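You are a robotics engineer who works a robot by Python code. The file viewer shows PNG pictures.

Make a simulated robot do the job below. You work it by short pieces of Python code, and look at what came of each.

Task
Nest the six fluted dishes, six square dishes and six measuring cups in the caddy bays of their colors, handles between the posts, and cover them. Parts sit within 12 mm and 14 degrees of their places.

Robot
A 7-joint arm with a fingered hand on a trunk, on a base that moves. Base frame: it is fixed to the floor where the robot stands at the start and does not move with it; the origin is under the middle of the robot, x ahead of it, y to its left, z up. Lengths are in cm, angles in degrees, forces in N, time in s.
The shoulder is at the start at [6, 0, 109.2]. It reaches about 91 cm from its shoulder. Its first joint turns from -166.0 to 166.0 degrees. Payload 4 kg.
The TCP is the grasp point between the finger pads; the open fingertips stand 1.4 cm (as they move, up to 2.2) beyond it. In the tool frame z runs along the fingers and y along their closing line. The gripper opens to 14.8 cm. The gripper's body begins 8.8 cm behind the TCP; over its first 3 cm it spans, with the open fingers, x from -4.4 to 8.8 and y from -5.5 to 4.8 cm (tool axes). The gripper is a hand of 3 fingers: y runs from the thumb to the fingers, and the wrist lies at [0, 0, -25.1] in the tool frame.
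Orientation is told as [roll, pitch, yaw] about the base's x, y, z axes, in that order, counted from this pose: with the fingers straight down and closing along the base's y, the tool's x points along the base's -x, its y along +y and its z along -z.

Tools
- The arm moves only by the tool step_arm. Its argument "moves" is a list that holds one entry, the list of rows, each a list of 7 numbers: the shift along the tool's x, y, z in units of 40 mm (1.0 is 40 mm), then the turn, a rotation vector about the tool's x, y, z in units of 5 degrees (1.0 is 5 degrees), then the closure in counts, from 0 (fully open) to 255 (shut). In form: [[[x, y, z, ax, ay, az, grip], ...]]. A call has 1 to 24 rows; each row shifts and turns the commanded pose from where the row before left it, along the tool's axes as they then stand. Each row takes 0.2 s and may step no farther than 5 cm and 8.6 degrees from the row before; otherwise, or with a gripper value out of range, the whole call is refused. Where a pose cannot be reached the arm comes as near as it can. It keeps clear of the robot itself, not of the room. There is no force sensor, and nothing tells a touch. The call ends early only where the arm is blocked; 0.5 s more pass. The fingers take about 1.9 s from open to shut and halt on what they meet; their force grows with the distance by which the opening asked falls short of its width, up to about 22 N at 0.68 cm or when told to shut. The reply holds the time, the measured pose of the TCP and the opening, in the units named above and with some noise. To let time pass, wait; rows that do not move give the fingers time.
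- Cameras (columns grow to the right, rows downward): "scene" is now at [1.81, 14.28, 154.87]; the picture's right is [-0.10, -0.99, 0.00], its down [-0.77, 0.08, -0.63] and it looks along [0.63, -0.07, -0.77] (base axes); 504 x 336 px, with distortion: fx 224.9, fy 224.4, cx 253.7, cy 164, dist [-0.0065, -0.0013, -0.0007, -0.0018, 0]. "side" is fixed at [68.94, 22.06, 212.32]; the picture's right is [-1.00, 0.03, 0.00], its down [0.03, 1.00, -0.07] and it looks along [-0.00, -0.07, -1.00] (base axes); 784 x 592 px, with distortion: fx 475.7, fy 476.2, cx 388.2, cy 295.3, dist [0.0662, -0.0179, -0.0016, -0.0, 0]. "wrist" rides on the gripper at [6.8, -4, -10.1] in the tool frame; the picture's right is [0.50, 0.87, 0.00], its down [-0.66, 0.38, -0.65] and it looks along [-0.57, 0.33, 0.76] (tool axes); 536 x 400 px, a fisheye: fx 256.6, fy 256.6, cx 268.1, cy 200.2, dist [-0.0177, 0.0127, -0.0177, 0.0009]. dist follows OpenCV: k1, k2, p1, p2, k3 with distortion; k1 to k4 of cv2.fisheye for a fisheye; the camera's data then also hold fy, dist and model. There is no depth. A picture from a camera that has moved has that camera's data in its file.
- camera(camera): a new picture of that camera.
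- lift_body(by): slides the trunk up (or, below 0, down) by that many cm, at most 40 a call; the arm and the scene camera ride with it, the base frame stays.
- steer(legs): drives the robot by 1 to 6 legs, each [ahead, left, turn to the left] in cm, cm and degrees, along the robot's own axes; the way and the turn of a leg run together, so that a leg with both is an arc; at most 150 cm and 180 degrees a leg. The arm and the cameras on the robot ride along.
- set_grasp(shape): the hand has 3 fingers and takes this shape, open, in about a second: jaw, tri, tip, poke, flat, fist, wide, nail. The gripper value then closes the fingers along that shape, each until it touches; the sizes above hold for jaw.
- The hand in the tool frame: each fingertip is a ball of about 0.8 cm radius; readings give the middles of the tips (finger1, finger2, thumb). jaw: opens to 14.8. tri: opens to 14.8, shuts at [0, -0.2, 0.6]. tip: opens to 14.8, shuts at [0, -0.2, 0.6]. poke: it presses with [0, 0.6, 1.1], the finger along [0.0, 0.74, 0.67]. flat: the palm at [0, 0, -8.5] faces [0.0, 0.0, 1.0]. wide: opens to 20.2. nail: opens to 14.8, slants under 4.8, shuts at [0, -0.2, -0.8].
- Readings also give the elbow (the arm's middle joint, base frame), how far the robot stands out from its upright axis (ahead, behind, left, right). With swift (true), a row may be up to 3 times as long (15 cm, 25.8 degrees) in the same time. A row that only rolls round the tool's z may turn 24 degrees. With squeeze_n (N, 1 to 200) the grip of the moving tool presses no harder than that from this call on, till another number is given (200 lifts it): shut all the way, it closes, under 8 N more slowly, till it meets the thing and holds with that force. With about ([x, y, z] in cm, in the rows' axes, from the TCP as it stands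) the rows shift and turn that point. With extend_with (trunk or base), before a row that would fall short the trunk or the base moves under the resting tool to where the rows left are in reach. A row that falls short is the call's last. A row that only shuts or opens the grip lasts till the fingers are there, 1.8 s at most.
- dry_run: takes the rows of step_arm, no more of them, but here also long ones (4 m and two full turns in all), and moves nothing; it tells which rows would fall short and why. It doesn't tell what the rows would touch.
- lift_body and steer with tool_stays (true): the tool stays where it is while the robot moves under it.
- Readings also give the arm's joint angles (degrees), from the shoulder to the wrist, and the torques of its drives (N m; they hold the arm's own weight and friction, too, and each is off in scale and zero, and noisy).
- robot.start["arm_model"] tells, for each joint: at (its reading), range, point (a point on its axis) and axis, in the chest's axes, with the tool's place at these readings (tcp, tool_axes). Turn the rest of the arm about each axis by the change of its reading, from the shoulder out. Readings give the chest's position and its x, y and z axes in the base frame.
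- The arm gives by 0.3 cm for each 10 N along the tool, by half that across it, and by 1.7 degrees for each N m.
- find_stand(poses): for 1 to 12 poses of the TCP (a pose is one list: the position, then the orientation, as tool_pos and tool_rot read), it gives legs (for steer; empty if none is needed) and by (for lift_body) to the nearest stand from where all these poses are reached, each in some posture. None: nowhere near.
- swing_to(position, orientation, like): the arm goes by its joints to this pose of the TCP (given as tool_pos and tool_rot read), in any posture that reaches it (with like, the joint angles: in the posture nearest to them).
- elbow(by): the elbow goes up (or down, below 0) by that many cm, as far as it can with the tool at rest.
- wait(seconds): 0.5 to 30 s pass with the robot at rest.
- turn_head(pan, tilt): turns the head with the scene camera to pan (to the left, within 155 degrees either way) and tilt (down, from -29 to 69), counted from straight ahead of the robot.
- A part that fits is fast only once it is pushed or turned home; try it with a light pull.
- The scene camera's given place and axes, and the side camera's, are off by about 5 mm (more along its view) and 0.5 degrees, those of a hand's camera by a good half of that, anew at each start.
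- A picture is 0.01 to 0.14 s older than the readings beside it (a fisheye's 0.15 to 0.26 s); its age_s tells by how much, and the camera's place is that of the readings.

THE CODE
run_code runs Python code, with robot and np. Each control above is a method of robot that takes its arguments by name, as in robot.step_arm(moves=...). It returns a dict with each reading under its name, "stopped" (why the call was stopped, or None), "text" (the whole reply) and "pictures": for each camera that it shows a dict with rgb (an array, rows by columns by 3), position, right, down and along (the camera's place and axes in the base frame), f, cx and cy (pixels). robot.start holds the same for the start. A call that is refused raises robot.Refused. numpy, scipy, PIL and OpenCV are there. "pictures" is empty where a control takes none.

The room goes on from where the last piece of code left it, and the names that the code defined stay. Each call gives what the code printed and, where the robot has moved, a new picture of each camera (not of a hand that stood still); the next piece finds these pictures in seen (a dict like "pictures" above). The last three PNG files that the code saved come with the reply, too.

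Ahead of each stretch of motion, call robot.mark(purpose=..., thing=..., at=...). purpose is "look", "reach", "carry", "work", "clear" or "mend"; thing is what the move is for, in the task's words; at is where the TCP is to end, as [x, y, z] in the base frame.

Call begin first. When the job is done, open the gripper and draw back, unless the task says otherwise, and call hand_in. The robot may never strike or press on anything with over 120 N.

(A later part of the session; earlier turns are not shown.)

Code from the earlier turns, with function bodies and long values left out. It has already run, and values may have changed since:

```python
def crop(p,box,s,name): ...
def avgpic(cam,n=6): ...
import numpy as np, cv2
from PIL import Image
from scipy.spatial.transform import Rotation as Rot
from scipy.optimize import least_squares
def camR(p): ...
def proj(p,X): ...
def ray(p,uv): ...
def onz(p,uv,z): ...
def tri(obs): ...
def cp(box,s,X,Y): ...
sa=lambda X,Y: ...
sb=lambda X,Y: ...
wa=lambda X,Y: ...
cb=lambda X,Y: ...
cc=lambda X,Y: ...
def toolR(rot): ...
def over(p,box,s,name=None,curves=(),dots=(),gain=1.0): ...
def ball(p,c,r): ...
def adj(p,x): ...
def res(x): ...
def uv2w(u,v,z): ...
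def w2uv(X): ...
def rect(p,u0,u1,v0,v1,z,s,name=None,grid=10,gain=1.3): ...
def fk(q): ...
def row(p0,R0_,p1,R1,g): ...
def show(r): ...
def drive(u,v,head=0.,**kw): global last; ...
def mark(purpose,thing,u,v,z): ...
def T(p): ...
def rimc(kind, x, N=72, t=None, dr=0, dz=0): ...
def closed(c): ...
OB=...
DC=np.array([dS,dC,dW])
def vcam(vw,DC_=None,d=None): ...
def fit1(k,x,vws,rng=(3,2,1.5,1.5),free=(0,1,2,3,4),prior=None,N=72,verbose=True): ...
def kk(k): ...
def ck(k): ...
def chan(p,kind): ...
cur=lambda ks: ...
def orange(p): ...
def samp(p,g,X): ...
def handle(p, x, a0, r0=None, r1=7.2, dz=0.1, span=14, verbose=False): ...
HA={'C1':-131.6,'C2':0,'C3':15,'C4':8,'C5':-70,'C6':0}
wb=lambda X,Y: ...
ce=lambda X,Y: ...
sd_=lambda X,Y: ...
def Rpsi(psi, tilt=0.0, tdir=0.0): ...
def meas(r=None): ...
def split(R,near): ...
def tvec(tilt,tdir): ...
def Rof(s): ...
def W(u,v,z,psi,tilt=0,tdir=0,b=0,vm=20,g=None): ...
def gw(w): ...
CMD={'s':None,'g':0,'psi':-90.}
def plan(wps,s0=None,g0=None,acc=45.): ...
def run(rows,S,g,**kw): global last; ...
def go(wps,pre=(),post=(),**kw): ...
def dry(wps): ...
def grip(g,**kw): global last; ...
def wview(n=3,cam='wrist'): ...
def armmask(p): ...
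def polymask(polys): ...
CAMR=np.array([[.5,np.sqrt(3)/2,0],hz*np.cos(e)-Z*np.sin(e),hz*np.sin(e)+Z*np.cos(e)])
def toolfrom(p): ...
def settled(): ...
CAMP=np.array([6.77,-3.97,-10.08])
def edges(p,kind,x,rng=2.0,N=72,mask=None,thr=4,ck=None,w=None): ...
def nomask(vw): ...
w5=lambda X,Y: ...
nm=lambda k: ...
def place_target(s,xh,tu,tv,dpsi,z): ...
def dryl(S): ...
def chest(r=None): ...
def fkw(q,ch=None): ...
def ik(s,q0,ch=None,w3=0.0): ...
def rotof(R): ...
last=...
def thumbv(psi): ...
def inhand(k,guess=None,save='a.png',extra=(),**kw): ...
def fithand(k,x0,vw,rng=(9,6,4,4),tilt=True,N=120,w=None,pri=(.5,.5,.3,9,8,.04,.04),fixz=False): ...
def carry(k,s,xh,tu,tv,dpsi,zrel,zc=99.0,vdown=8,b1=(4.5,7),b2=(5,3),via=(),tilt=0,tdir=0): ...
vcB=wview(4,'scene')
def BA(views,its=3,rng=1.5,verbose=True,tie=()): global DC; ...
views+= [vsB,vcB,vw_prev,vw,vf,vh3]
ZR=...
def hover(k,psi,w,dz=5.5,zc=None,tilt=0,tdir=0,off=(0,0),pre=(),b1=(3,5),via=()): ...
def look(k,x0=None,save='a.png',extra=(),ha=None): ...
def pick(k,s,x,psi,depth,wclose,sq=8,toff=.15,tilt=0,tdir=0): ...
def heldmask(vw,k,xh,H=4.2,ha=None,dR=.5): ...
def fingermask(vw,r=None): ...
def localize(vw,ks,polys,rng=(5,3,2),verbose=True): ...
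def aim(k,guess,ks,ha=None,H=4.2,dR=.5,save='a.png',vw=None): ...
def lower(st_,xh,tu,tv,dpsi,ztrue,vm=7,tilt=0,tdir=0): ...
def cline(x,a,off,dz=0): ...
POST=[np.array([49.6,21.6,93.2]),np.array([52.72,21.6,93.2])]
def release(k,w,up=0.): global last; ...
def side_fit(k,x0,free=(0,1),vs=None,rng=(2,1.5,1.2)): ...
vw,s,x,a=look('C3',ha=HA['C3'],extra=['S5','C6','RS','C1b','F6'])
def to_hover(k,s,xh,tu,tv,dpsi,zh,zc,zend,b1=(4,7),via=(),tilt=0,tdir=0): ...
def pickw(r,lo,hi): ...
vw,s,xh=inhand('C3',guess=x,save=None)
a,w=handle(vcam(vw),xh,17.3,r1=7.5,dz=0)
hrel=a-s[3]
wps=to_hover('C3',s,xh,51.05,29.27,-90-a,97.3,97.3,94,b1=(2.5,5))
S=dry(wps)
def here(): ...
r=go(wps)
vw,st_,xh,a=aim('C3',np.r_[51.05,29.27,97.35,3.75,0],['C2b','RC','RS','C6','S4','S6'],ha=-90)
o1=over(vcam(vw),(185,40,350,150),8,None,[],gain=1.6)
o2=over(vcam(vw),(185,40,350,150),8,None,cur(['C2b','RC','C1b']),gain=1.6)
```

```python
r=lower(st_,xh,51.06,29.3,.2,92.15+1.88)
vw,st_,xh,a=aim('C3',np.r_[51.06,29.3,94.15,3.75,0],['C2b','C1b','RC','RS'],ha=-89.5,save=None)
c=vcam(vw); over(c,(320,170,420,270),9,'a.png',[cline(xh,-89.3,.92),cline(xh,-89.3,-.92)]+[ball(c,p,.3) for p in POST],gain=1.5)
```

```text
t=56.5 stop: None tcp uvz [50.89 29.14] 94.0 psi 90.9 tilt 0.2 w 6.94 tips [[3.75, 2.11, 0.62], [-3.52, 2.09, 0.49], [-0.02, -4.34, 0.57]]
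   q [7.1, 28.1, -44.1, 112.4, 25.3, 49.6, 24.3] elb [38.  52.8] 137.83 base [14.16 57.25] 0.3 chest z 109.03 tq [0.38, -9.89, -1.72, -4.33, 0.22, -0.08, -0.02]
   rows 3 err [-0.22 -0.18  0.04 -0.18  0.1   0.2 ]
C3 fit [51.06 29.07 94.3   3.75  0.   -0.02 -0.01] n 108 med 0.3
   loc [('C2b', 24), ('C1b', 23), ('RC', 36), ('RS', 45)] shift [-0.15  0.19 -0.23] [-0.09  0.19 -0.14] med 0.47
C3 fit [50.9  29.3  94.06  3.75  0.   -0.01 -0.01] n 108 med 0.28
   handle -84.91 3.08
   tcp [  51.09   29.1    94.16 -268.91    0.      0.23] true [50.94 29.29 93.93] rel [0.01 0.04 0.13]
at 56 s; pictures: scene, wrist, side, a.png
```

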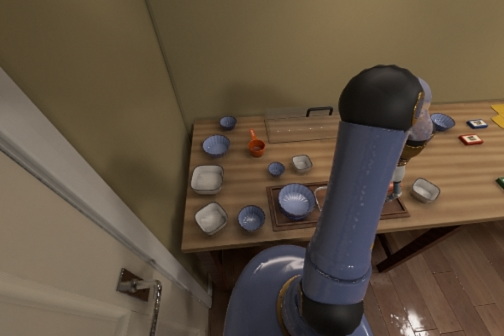

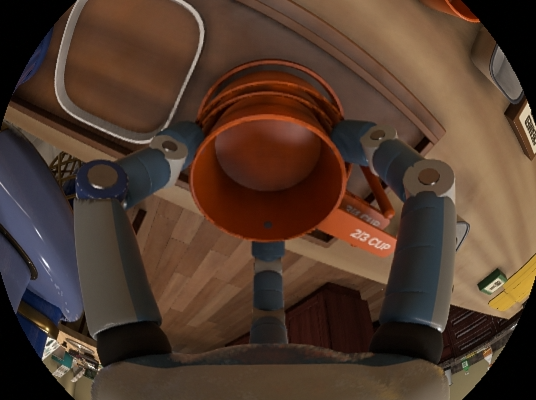

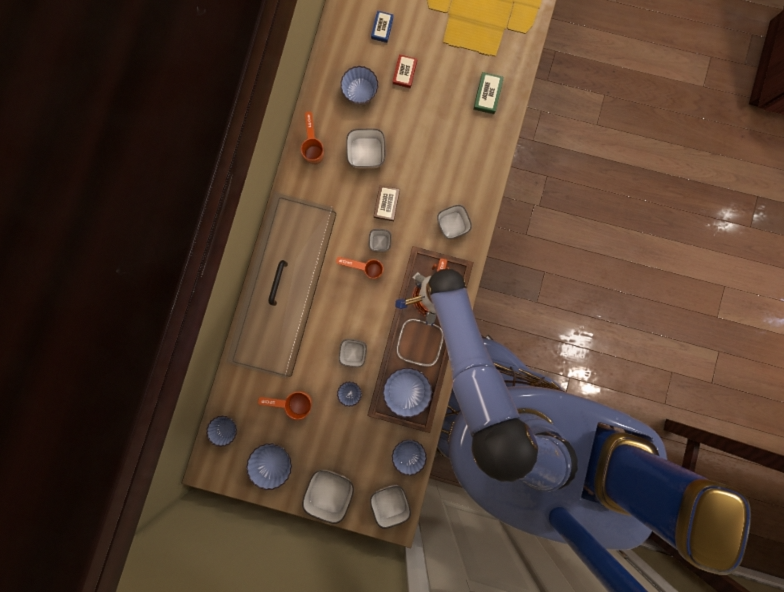

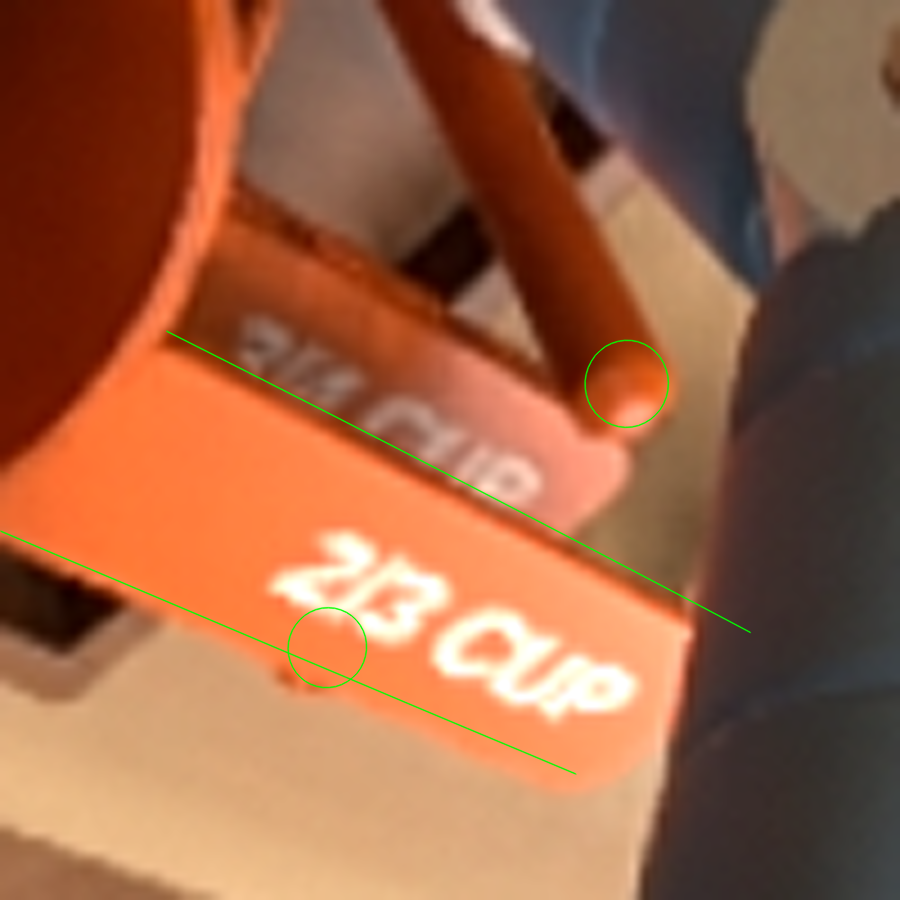

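```python
def release(k,w,d=None):
    global last
    c=CMD['s'].copy(); mark('clear',nm(k),c[0],c[1],c[2]); rows=[]
    if d is not None:
        c2=c.copy(); c2[:len(d)]+=d; rows.append(row(c[:3],Rof(c),c2[:3],Rof(c2),CMD['g'])); c=c2
    rows.append([0]*6+[gw(w)]); return run(rows,np.array([c]),gw(w))
def check(k,guess,ks,save='b.png',rng=(6,4,3,2)):
    vw=wview(); localize(vw,ks,fingermask(vw)); x=fithand(k,guess,vw,rng=rng)
    if save: over(vcam(vw),(118,20,418,290),3,save,[(closed(rimc(k[0],x)),(255,255,0))],gain=1.3)
    return x
r=release('C3',8.8,d=[.13,0,.1])
x=check('C3',np.r_[51.05,29.3,92.4,3.75,0],['RC','RS','C1b'],rng=(4,3,2)); OB['C3b']=x[:5]
```

```text
t=57.8 stop: None tcp uvz [50.98 29.11] 94.11 psi 90.9 tilt 0.1 w 8.78 tips [[4.48, 2.62, 0.64], [-4.41, 2.6, 0.58], [0.05, -5.26, 0.59]]
   q [7.2, 28.1, -44.0, 112.2, 25.4, 49.8, 24.3] elb [38.  52.8] 137.83 base [14.16 57.25] 0.3 chest z 109.02 tq [-0.03, -11.13, -2.28, -5.25, 0.05, -0.01, 0.04]
   rows 2 err [-0.26 -0.21  0.05 -0.18  0.1   0.1 ]
   loc [('RC', 41), ('RS', 43), ('C1b', 43)] shift [-0.05  0.14 -0.04] [-0.04  0.13 -0.15] med 0.49
C3 fit [50.87 29.24 92.2   3.75  0.   -0.   -0.01] n 110 med 0.21
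at 58 s; pictures: scene, wrist, side, b.png
```

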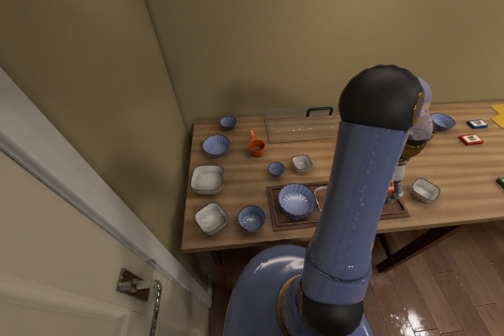

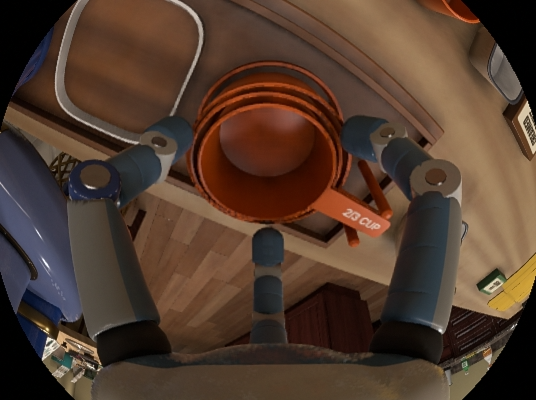

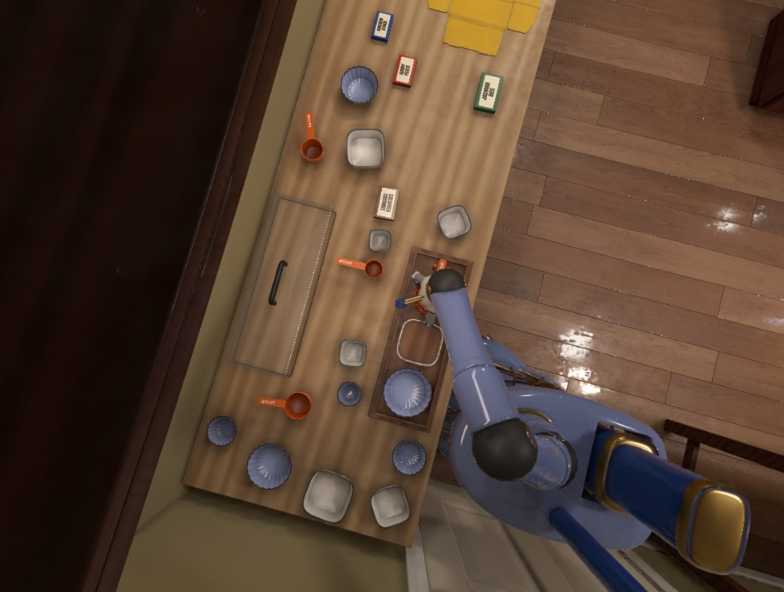

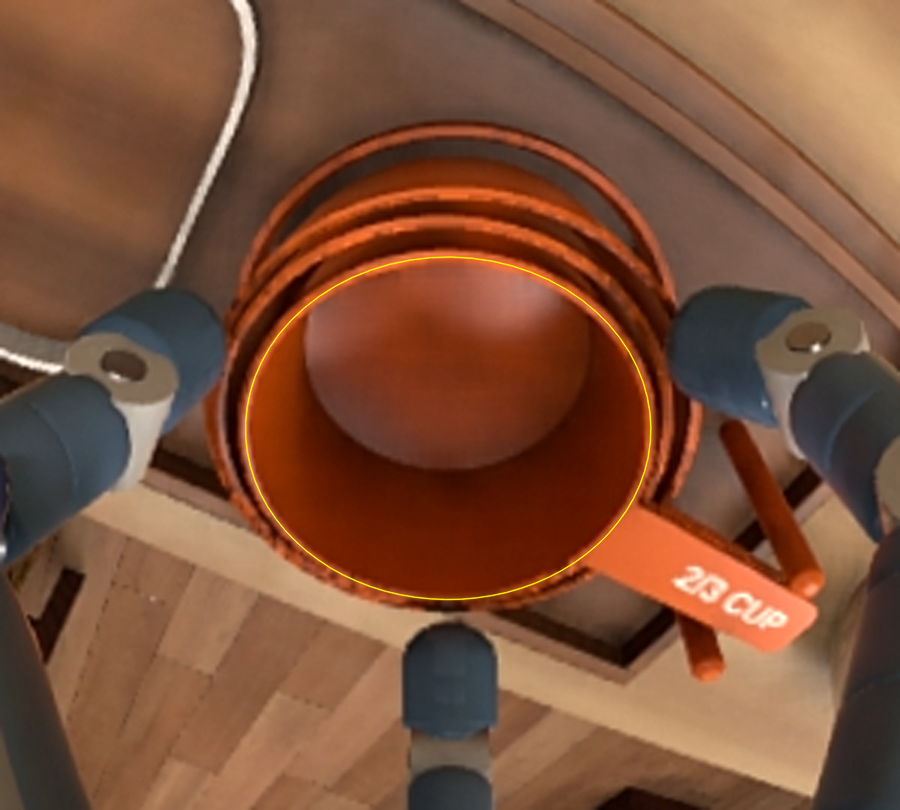

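```python
wc=adj(dict(robot.start['pictures']['wrist'],position=CAMP,right=CAMR[0],down=CAMR[1],along=CAMR[2]),DC[2])
def onfinger(uv,which,off):
    e=np.array([[np.sqrt(3)/2,.5,0],None,[0,-1,0]][which]); n=np.array([[.5,-np.sqrt(3)/2,0],None,[1,0,0]][which])
    d=ray(wc,np.array(uv,float)); t=(off-wc['position']@n)/(d@n); X=wc['position']+t*d; return np.array([X@e,X[2]]).round(2)
for lab,a,b in [('14.8',w5(1108*1.08,443*1.08),w5(1063*1.08,303*1.08)),('11.6',w5(1214,480),w5(1117,339)),('8.8',w5(1180,474),w5(1048,353)),('7.0 (r4.2)',cp((40,0),2.2,855,390),cp((40,0),2.2,743,297))]:
    print(lab,'PIP',onfinger(a,0,1.0),'DIP',onfinger(b,0,.9))
vc=[vcam(v) for v in views]
cB=lambda X,Y:cp((170,100),6,X,Y)
for n_,o in {'top_fl':[(1,cb(992,85)),(8,cB(572,60)),(3,ce(532,72))],'top_nl':[(1,cb(918,212)),(3,ce(517,152))],
  'hfoot_l':[(0,sa(380,178)),(1,cb(1226,168)),(3,ce(686,104)),(2,wa(583,1000))],'hfoot_r':[(0,sa(425,18)),(1,cb(1389,183)),(3,ce(782,97)),(2,wa(487,961))],
  'htop_l':[(0,sa(366,166)),(1,cb(1226,116)),(3,ce(683,78)),(2,wa(578,1031))],'htop_r':[(0,sa(409,11)),(1,cb(1386,129)),(3,ce(779,71)),(2,wa(485,993))]}.items():
    X,e=tri([(vc[i],uv) for i,uv in o]); print(n_,X.round(2),np.abs(e).max())
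def box(u0,u1,v0,v1,z0,z1):
    c=[(u0,v0),(u1,v0),(u1,v1),(u0,v1),(u0,v0)]; L=lambda a,b:np.linspace(a,b,12)
    return [np.concatenate([L(np.r_[c[i],z],np.r_[c[i+1],z]) for i in range(4)]) for z in (z0,z1)]+[L(np.r_[c[i],z0],np.r_[c[i],z1]) for i in range(4)]
over(vc[3],(150,95,300,165),9,'a.png',box(81.3,96.7,13.8,58.3,86.85,93.5),gain=1.6)
crop(np.clip(views[3]['p']['rgbf']*1.6,0,255).astype(np.uint8),(150,95,300,165),9,'b.png')
crop(np.clip(vcB['p']['rgbf']*2,0,255).astype(np.uint8),(260,130,370,230),10,'c.png')
```

```text
14.8 PIP [ 6.5  -4.73] DIP [ 7.62 -1.57]
11.6 PIP [ 6.66 -4.86] DIP [ 7.08 -1.53]
8.8 PIP [ 6.36 -4.56] DIP [ 6.05 -1.14]
7.0 (r4.2) PIP [ 6.1  -4.48] DIP [ 5.58 -1.12]
top_fl [96.4  58.26 92.77] 1.1
top_nl [85.25 59.19 91.18] 1.6
hfoot_l [88.84 41.26 93.45] 1.0
hfoot_r [88.78 31.16 93.65] 0.5
htop_l [89.05 40.96 96.62] 0.6
htop_r [89.05 31.29 96.72] 0.8
at 58 s; pictures: a.png, b.png, c.png
```

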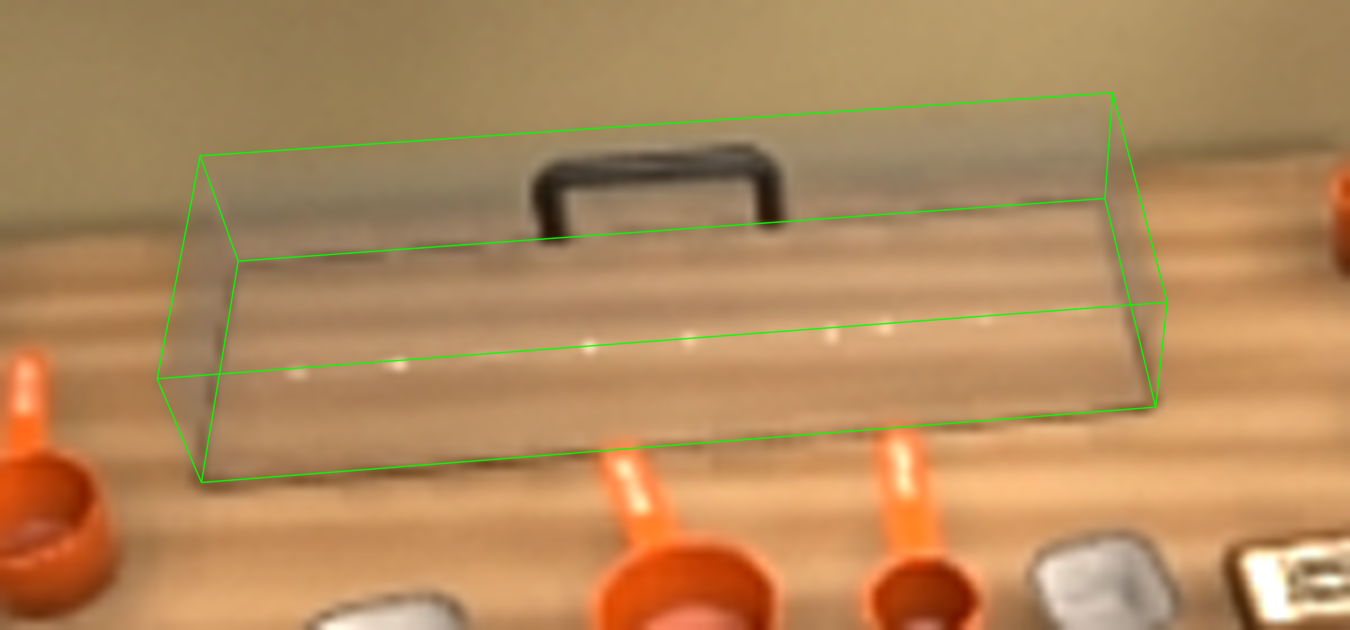

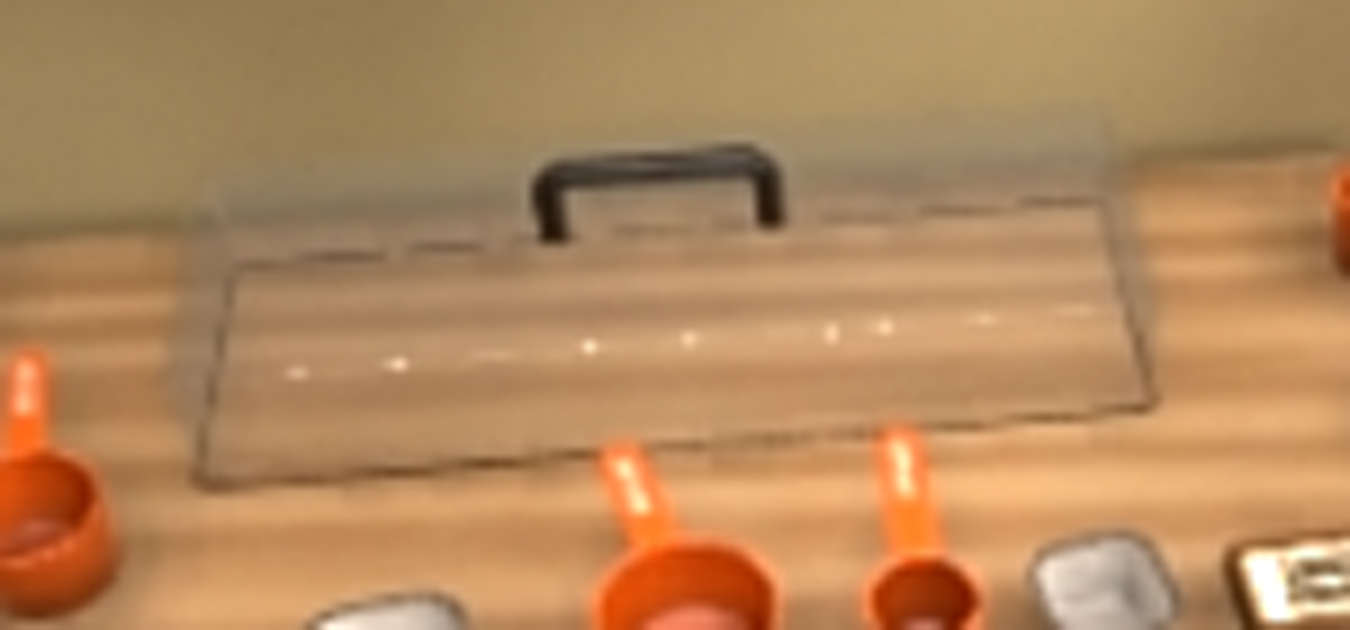

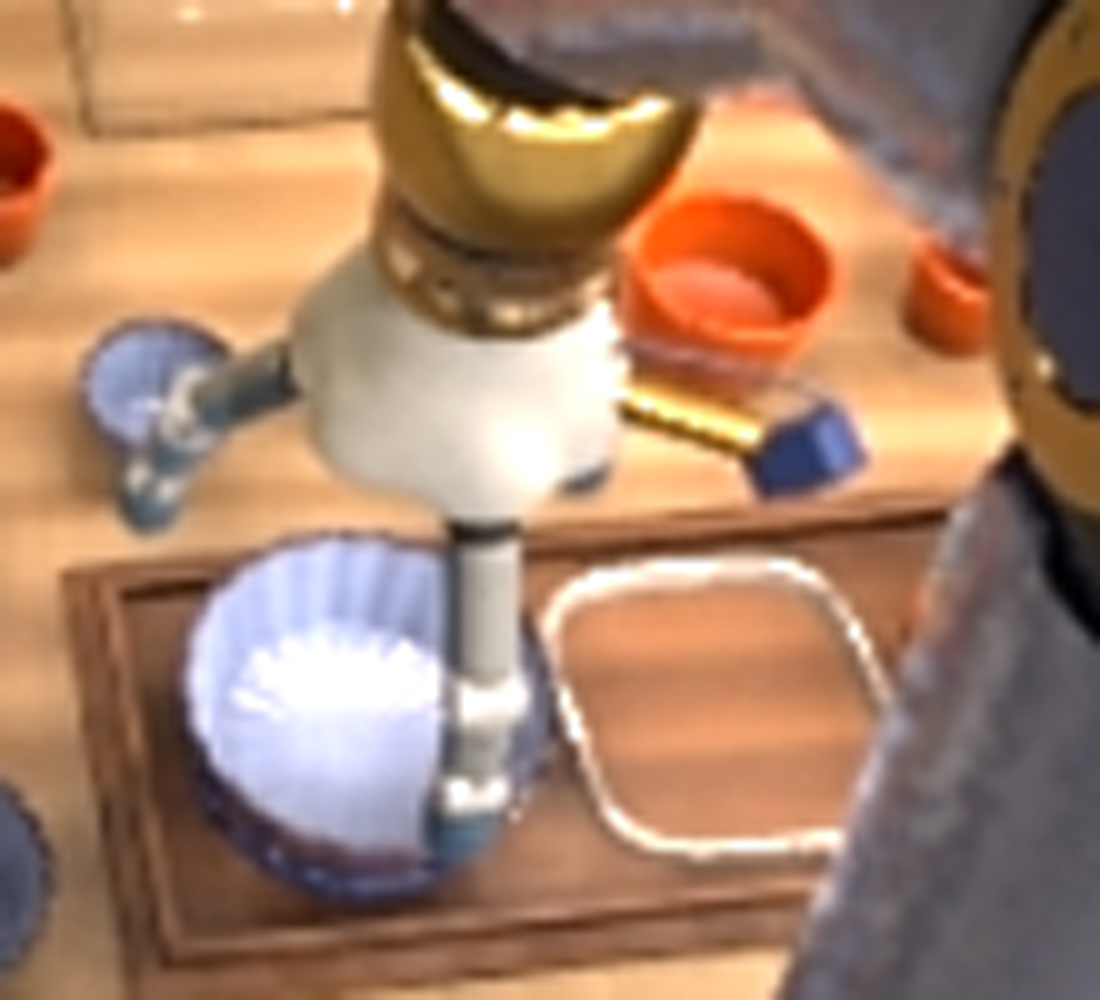

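```python
OB['C3b']=np.r_[50.95,29.27,92.38,3.75,0]
wps=hover('C4',-191.5,8.8,zc=97.2,dz=6,b1=(2.5,4)); dry(wps); r=go(wps)
vw,s,x,a=look('C4',ha=HA['C4'],extra=['F2','F6','S5','F5'])
c=vcam(vw); print('cover corner',onz(c,proj(c,np.array([81.3,58.3,86.85])),86.85))
over(c,(0,0,536,400),2.4,'a.png',[closed(rimc('C',x))]+box(81.3,96.7,13.8,58.3,86.85,93.3),gain=1.4)
```

```text
13 every row is in reach
t=61.0 stop: None tcp uvz [76.47 64.02] 97.18 psi 168.3 tilt 0.1 w 8.83 tips [[4.48, 2.62, 0.64], [-4.39, 2.62, 0.61], [0.05, -5.26, 0.59]]
   q [-19.1, 43.7, -21.6, 71.6, 15.8, 67.6, 8.7] elb [45.2 64.5] 131.07 base [14.15 57.25] 0.3 chest z 109.1 tq [0.24, -17.15, -1.31, -6.32, 0.1, 0.05, 0.03]
   rows 13 err [-0.25 -0.1   0.2  -0.2  -0.12 -0.08]
C4 fit [76.74 63.92 90.67  3.31 -0.22  0.    0.  ] n 111 med 0.15
   tcp [  76.47   64.     97.09 -191.68   -0.11    0.07] d [ 0.02 -0.21 -0.31  0.    0.  ]
   handle -1.75 2.28
cover corner [81.3  58.3  86.85]
at 61 s; pictures: scene, wrist, side, a.png
```

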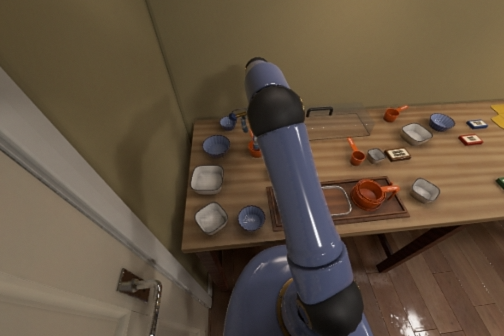

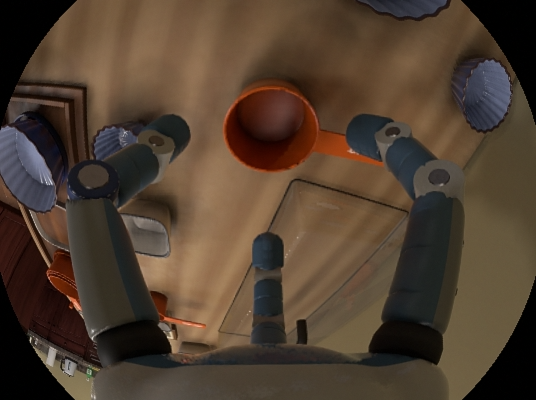

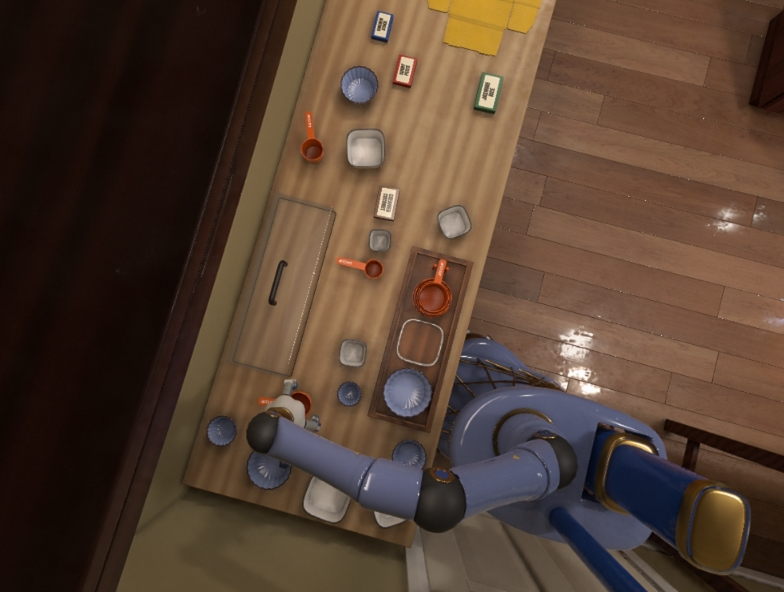

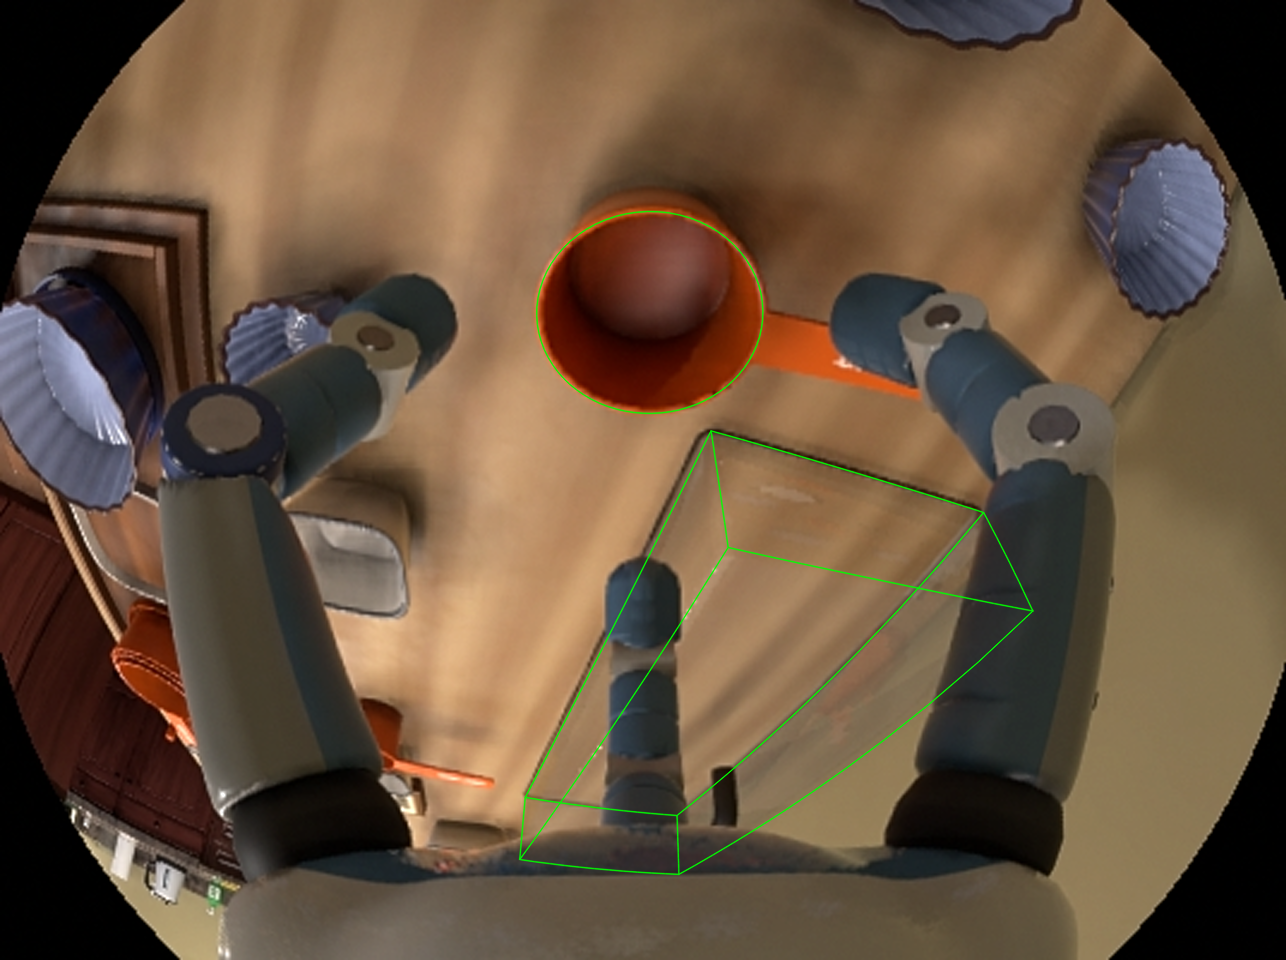

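```python
def refit(k,vw,x0,rng=(4,3,2)):
    # radius and centre at a known rim height
    c=vcam(vw); x=np.array(x0[:5],float); kind=k[0]; d=np.linalg.norm(x[:3]-c['position']); w=np.round(np.clip((.14 if kind=='C' else .2)*256/d,1.5,4.5)*4)/4
    free=[0,1,3]+([4] if kind=='S' else [])
    for rg in rng:
        t,e,n=edges(c,kind,x,rg,120,mask=vw.get('mask'),w=w,thr=3)
        def f(y):
            xx=x.copy(); xx[free]=y; return np.sum((proj(c,rimc(kind,xx,t=t))-e)*n,1)
        x[free]=least_squares(f,x[free],loss='cauchy',f_scale=2 if kind=='F' else .8).x
    print(k,'refit',x.round(2)); return x
def look2(k,vw,ks):
    localize(vw,ks,fingermask(vw)); s=settled(); s[:3]+=camR(vw['p']).T@vw['d'][:3]
    x0=OB[k].copy(); x0[2]=ZR[k[0]][int(k[1])-1]; x=refit(k,vw,x0); print('   true tcp',s.round(2)); return s,x
s,x=look2('C4',vw,['F5','F2','S5','F6','F1b'])
print(handle(vcam(vw),x,8.5,r0=3.7,r1=4.9,dz=.12,verbose=True))
```

```text
loc [('F5', 51), ('F2', 17), ('S5', 44), ('F6', 21), ('F1b', 42)] shift [ 0.04  0.27 -0.02] [ 0.09 -0.    0.05] med 0.29
C4 refit [76.75 64.28 90.92  3.26 -0.22]
   true tcp [  76.51   64.27   97.08 -191.68   -0.11    0.07]
[[3.7  3.87 4.04 4.21 4.39 4.56 4.73 4.9 ]
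 [0.09 0.1  0.1  0.09 0.07 0.09 0.1  0.07]
 [1.87 1.85 1.85 1.87 1.85 1.82 1.85 1.85]]
(np.float64(9.700654491703876), np.float64(1.8499999999999996))
at 61 s; pictures: none, as the robot has not moved
```

```python
for k,R_ in zip(['C3','C3b','C4','C5','C6'],[3.70,3.70,3.26,2.82,2.38]): OB[k][3]=R_
r=pick('C4',s,x,-191.5,.55,5.0,toff=.15); pickw(r,5.7,6.9)
vw,s,xh=inhand('C4',guess=x,save='a.png'); a,w=handle(vcam(vw),xh,8.8,r0=3.7,r1=5.6,dz=.12,verbose=True); print('handle',a,w); hrel=a-s[3]
```

```text
t=63.3 stop: None tcp uvz [76.95 64.06] 90.84 psi 168.3 tilt 0.1 w 5.94 tips [[3.33, 1.95, 0.53], [-3.34, 1.92, 0.55], [0.03, -3.76, 0.65]]
   q [-18.3, 48.9, -19.9, 73.4, 17.0, 60.6, 8.0] elb [47.2 64.8] 128.68 base [14.16 57.25] 0.3 chest z 109.1 tq [-0.05, -17.72, -1.76, -5.93, 0.03, -0.04, 0.0]
   rows 5 err [-0.09 -0.02  0.02 -0.2  -0.12 -0.08]
C4 fit [77.18 64.07 90.98  3.26 -0.22 -0.    0.  ] n 117 med 0.28
   tcp [  77.13   64.19   90.79 -191.76   -0.14   -0.09] rel [-0.07  0.11  0.18]
[[3.7  3.97 4.24 4.51 4.79 5.06 5.33 5.6 ]
 [0.07 0.06 0.06 0.06 0.04 0.04 0.01 0.01]
 [1.85 1.87 1.87 1.87 1.88 1.88 1.88 1.92]]
handle 9.42110795368866 1.875
at 63 s; pictures: scene, wrist, side, a.png
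```

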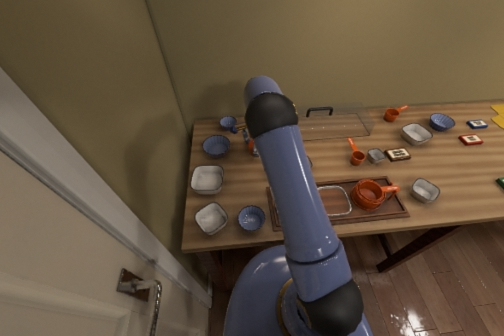

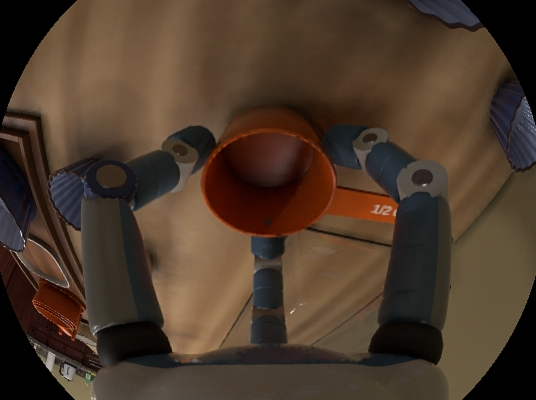

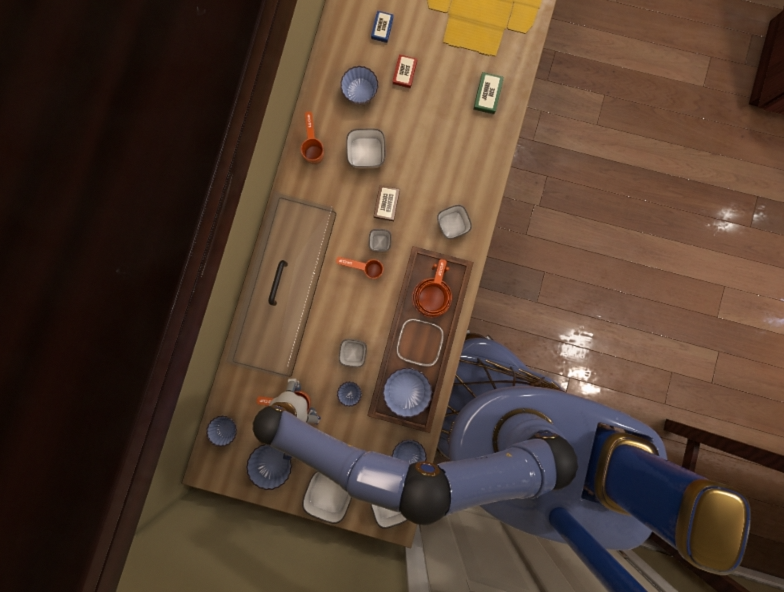

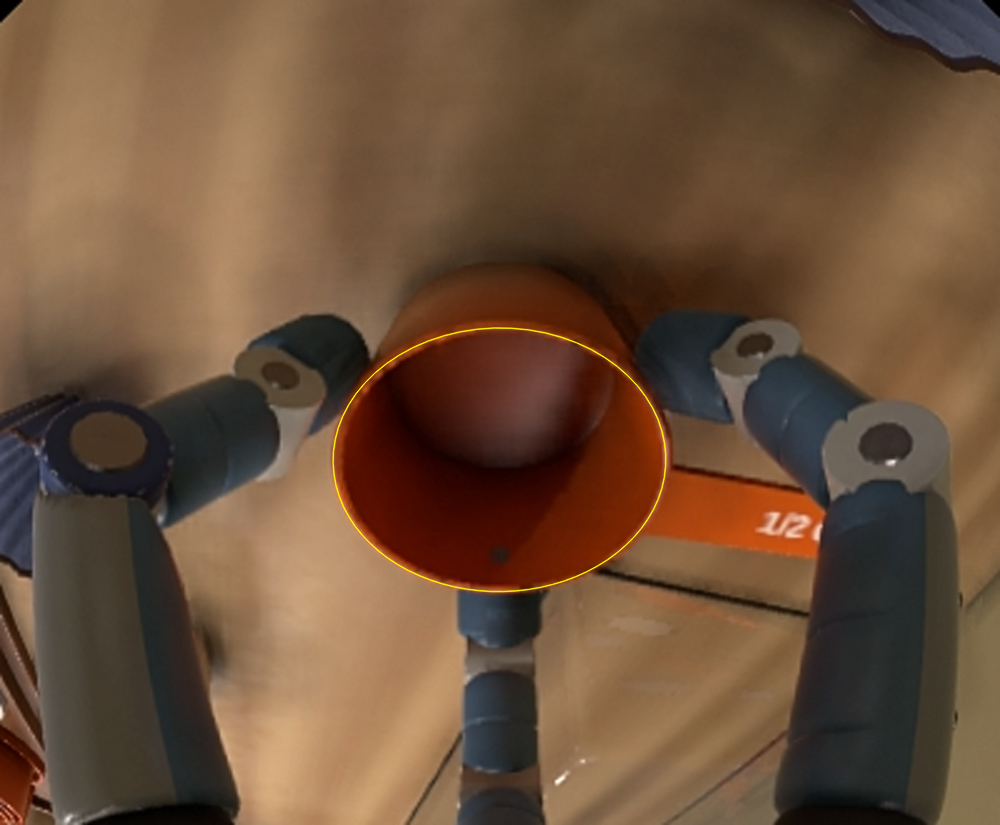

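```python
hrel=8.6-s[3]
def aim(k,guess,ks,ha=None,H=4.2,dR=.5,save='a.png',vw=None,hr=(None,7.5)):
    vw=vw or wview(); vw['d']=np.zeros(6); s=settled(); xh=fithand(k,guess,vw)
    localize(vw,ks,fingermask(vw)+heldmask(vw,k,xh,H,ha,dR))
    xh=fithand(k,xh,vw); a=None; cv_=[(closed(rimc(k[0],xh)),(255,255,0))]
    if ha is not None:
        a,w=handle(vcam(vw),xh,ha,r0=hr[0],r1=hr[1],dz=.1,verbose=True); print('   handle',round(a,2),round(w,2))
        cv_+=[(cline(xh,ha,o,.12),(255,255,0)) for o in (-.92,.92)]+[ball(vcam(vw),p,.3) for p in POST]
    st_=s.copy(); st_[:3]+=camR(vw['p']).T@vw['d'][:3]
    print('   tcp',s.round(2),'true',st_[:3].round(2),'rel',Rot.from_euler('z',-s[3],degrees=True).apply(xh[:3]-st_[:3]).round(2))
    if save: over(vcam(vw),(70,0,466,310),2.8,save,cur(ks)+cv_,gain=1.4)
    return vw,st_,xh,a
wps=to_hover('C4',s,xh,51.05,29.27,-89.4-8.6,97.4,97.4,94.3,b1=(2,5)); dry(wps); r=go(wps)
vw,st_,xh,a=aim('C4',np.r_[51.05,29.27,97.55,3.26,0],['C3b','C1b','RC','RS','C6','S6'],ha=-89.4,hr=(3.7,5.6)); print('pred handle',st_[3]+hrel)
```

```text
16 every row is in reach
t=66.9 stop: None tcp uvz [50.97 29.12] 97.25 psi 70.2 tilt 0.1 w 5.94 tips [[3.43, 1.85, 0.61], [-3.34, 1.92, 0.55], [0.03, -3.76, 0.65]]
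   q [1.6, 26.8, -51.2, 110.4, 25.5, 54.8, 44.8] elb [37.5 54.1] 138.55 base [14.16 57.25] 0.3 chest z 109.11 tq [-0.5, -10.14, -2.56, -5.28, -0.03, -0.13, 0.06]
   rows 16 err [-0.21 -0.17 -0.15 -0.04  0.06 -0.13]
C4 fit [51.05 28.94 97.33  3.26  0.   -0.01 -0.02] n 111 med 0.25
   loc [('C3b', 31), ('C1b', 34), ('RC', 42), ('RS', 60)] shift [0.08 0.35 0.09] [-0.04  0.01  0.09] med 0.52
C4 fit [51.13 29.29 97.4   3.26  0.   -0.01 -0.01] n 111 med 0.22
[[ 3.7   3.97  4.24  4.51  4.79  5.06  5.33  5.6 ]
 [ 0.02  0.02  0.39  0.39  0.35  0.22 -0.01 -0.02]
 [ 1.9   1.9   2.62  2.62  2.55  2.35  1.92  1.9 ]]
   handle -87.93 2.14
   tcp [  51.19   29.08   97.24 -289.82   -0.04   -0.1 ] true [51.27 29.42 97.32] rel [-0.17  0.09  0.08]
pred handle -89.46027948058398
at 67 s; pictures: scene, wrist, side, a.png
```

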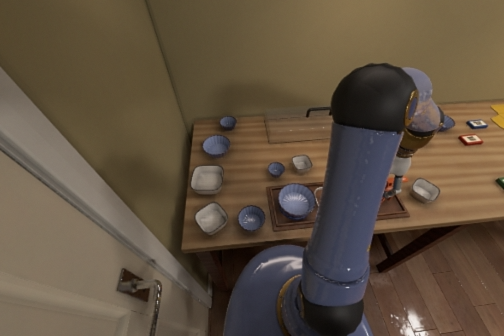

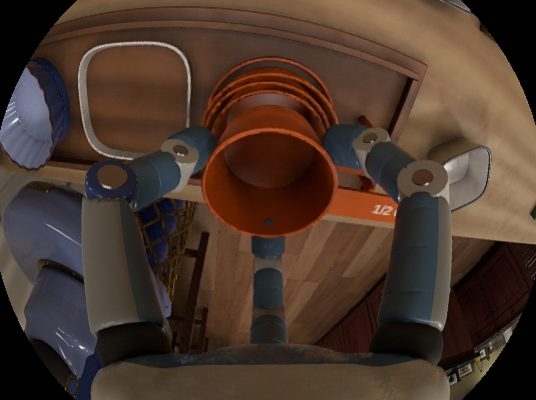

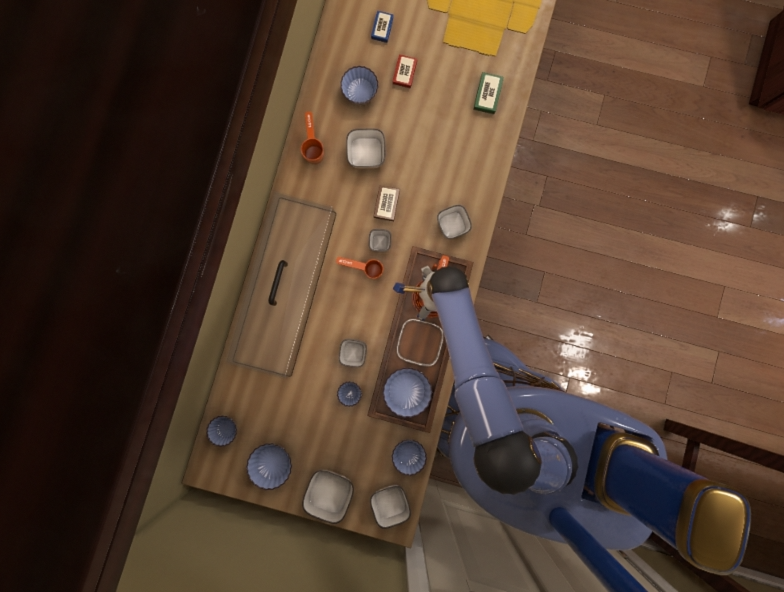

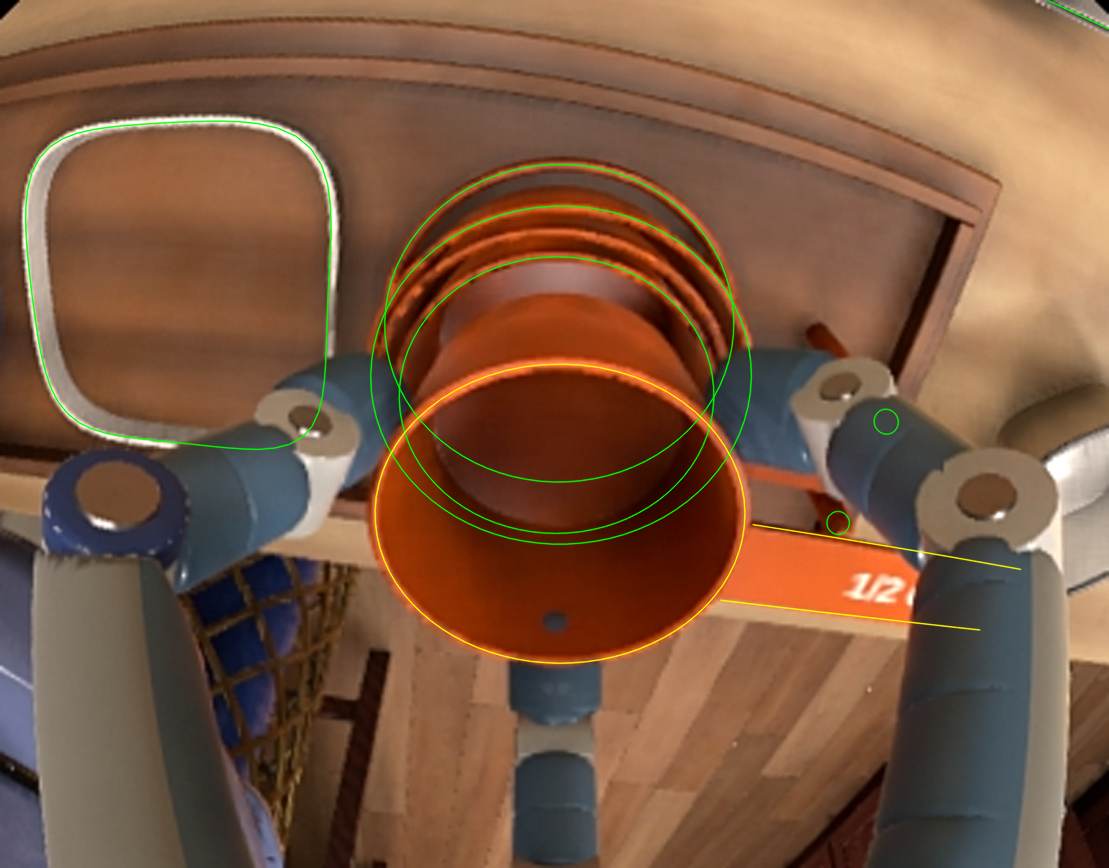

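```python
r=lower(st_,xh,51.06,29.27,.4,92.38+1.9)
vw,st_,xh,a=aim('C4',np.r_[51.06,29.27,94.35,3.26,0],['C3b','C1b','RC','RS'],ha=-89.2,hr=(3.7,5.6))
```

```text
t=67.9 stop: None tcp uvz [50.84 28.96] 94.15 psi 70.8 tilt 0.1 w 5.94 tips [[3.43, 1.85, 0.61], [-3.34, 1.92, 0.55], [0.03, -3.76, 0.65]]
   q [4.1, 29.6, -48.4, 112.3, 28.5, 50.7, 41.7] elb [39.  53.4] 137.07 base [14.16 57.25] 0.3 chest z 109.11 tq [-0.09, -11.23, -2.69, -4.79, 0.04, -0.12, -0.04]
   rows 3 err [-0.27 -0.27 -0.09  0.18 -0.09  0.03]
C4 fit [50.9  28.91 94.25  3.26  0.   -0.02 -0.02] n 108 med 0.26
   loc [('C3b', 24), ('C1b', 29), ('RC', 38), ('RS', 57)] shift [0.01 0.13 0.41] [-0.08  0.12 -0.15] med 0.48
C4 fit [50.92 29.06 94.64  3.26  0.   -0.02 -0.02] n 107 med 0.22
[[3.7  3.97 4.24 4.51 4.79 5.06 5.33 5.6 ]
 [0.36 0.36 0.35 0.35 0.05 0.04 0.17 0.01]
 [2.68 2.68 2.7  2.7  2.1  2.12 2.45 2.12]]
   handle -86.04 2.56
   tcp [  51.05   29.04   94.16 -289.21   -0.      0.02] true [51.06 29.17 94.57] rel [-0.15  0.1   0.07]
at 68 s; pictures: scene, wrist, side, a.png
```

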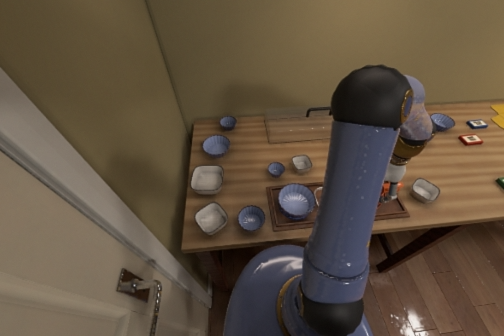

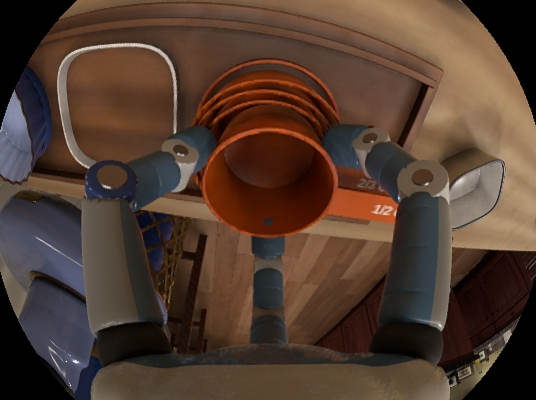

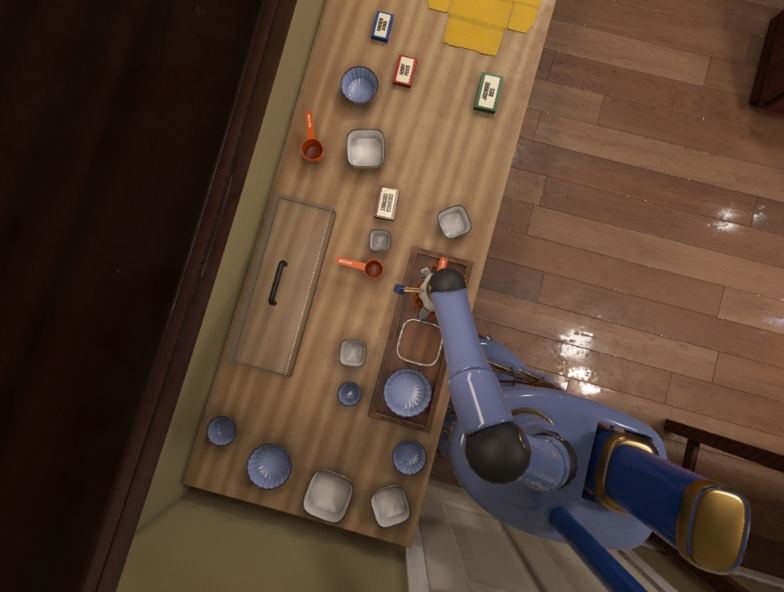

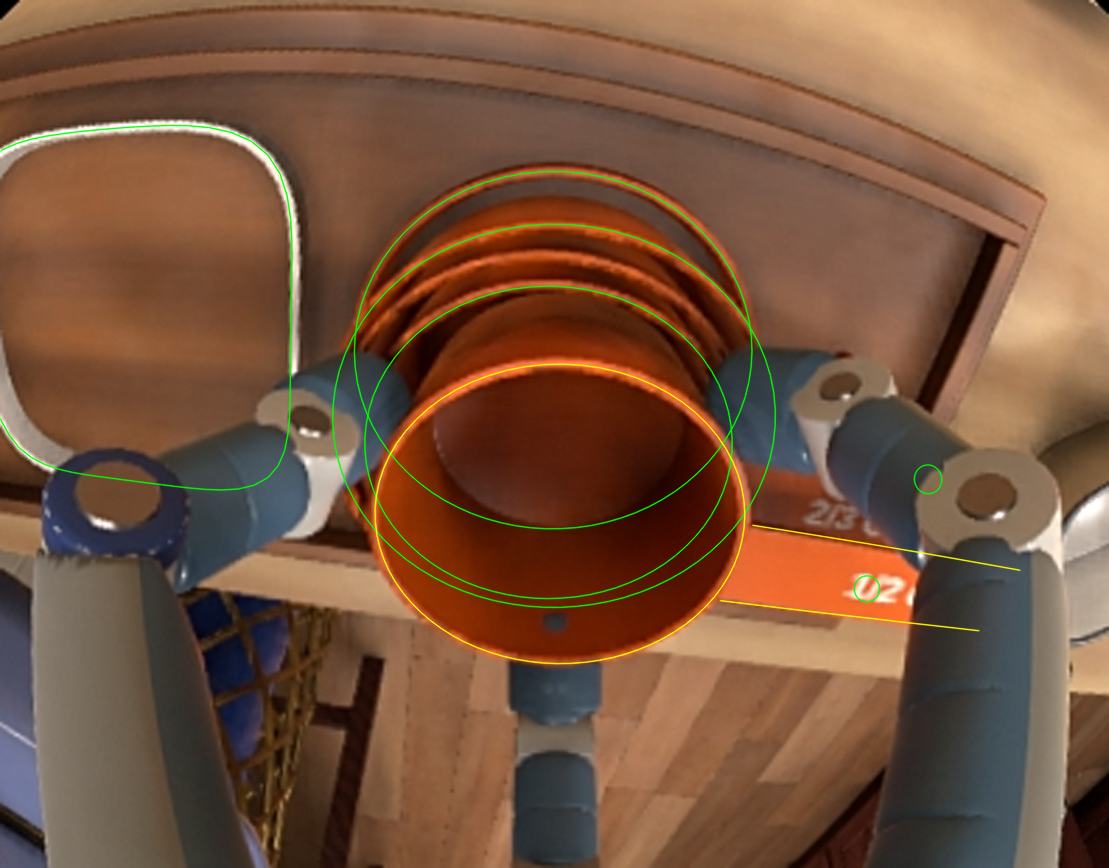

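```python
r=release('C4',7.6,d=[.14,.15,-.2])
x=check('C4',np.r_[51.05,29.25,92.6,3.26,0],['RC','RS','C1b'],rng=(4,3,2)); OB['C4b']=x[:5]
```

```text
t=69.5 stop: None tcp uvz [51.18 29.19] 93.91 psi 70.8 tilt 0.1 w 7.73 tips [[4.03, 2.25, 0.61], [-4.0, 2.33, 0.6], [0.0, -4.66, 0.58]]
   q [3.9, 29.9, -48.2, 112.4, 28.7, 50.3, 41.9] elb [38.9 53.6] 137.18 base [14.16 57.25] 0.3 chest z 109.11 tq [-0.1, -11.34, -2.66, -5.12, 0.04, -0.05, 0.02]
   rows 2 err [-0.07 -0.19 -0.13  0.18 -0.09  0.03]
   loc [('RC', 38), ('RS', 53), ('C1b', 34)] shift [-0.05  0.12 -0.18] [-0.04  0.17 -0.06] med 0.3
C4 fit [51.14 29.41 92.63  3.26  0.   -0.01 -0.01] n 111 med 0.18
at 70 s; pictures: scene, wrist, side, b.png
```

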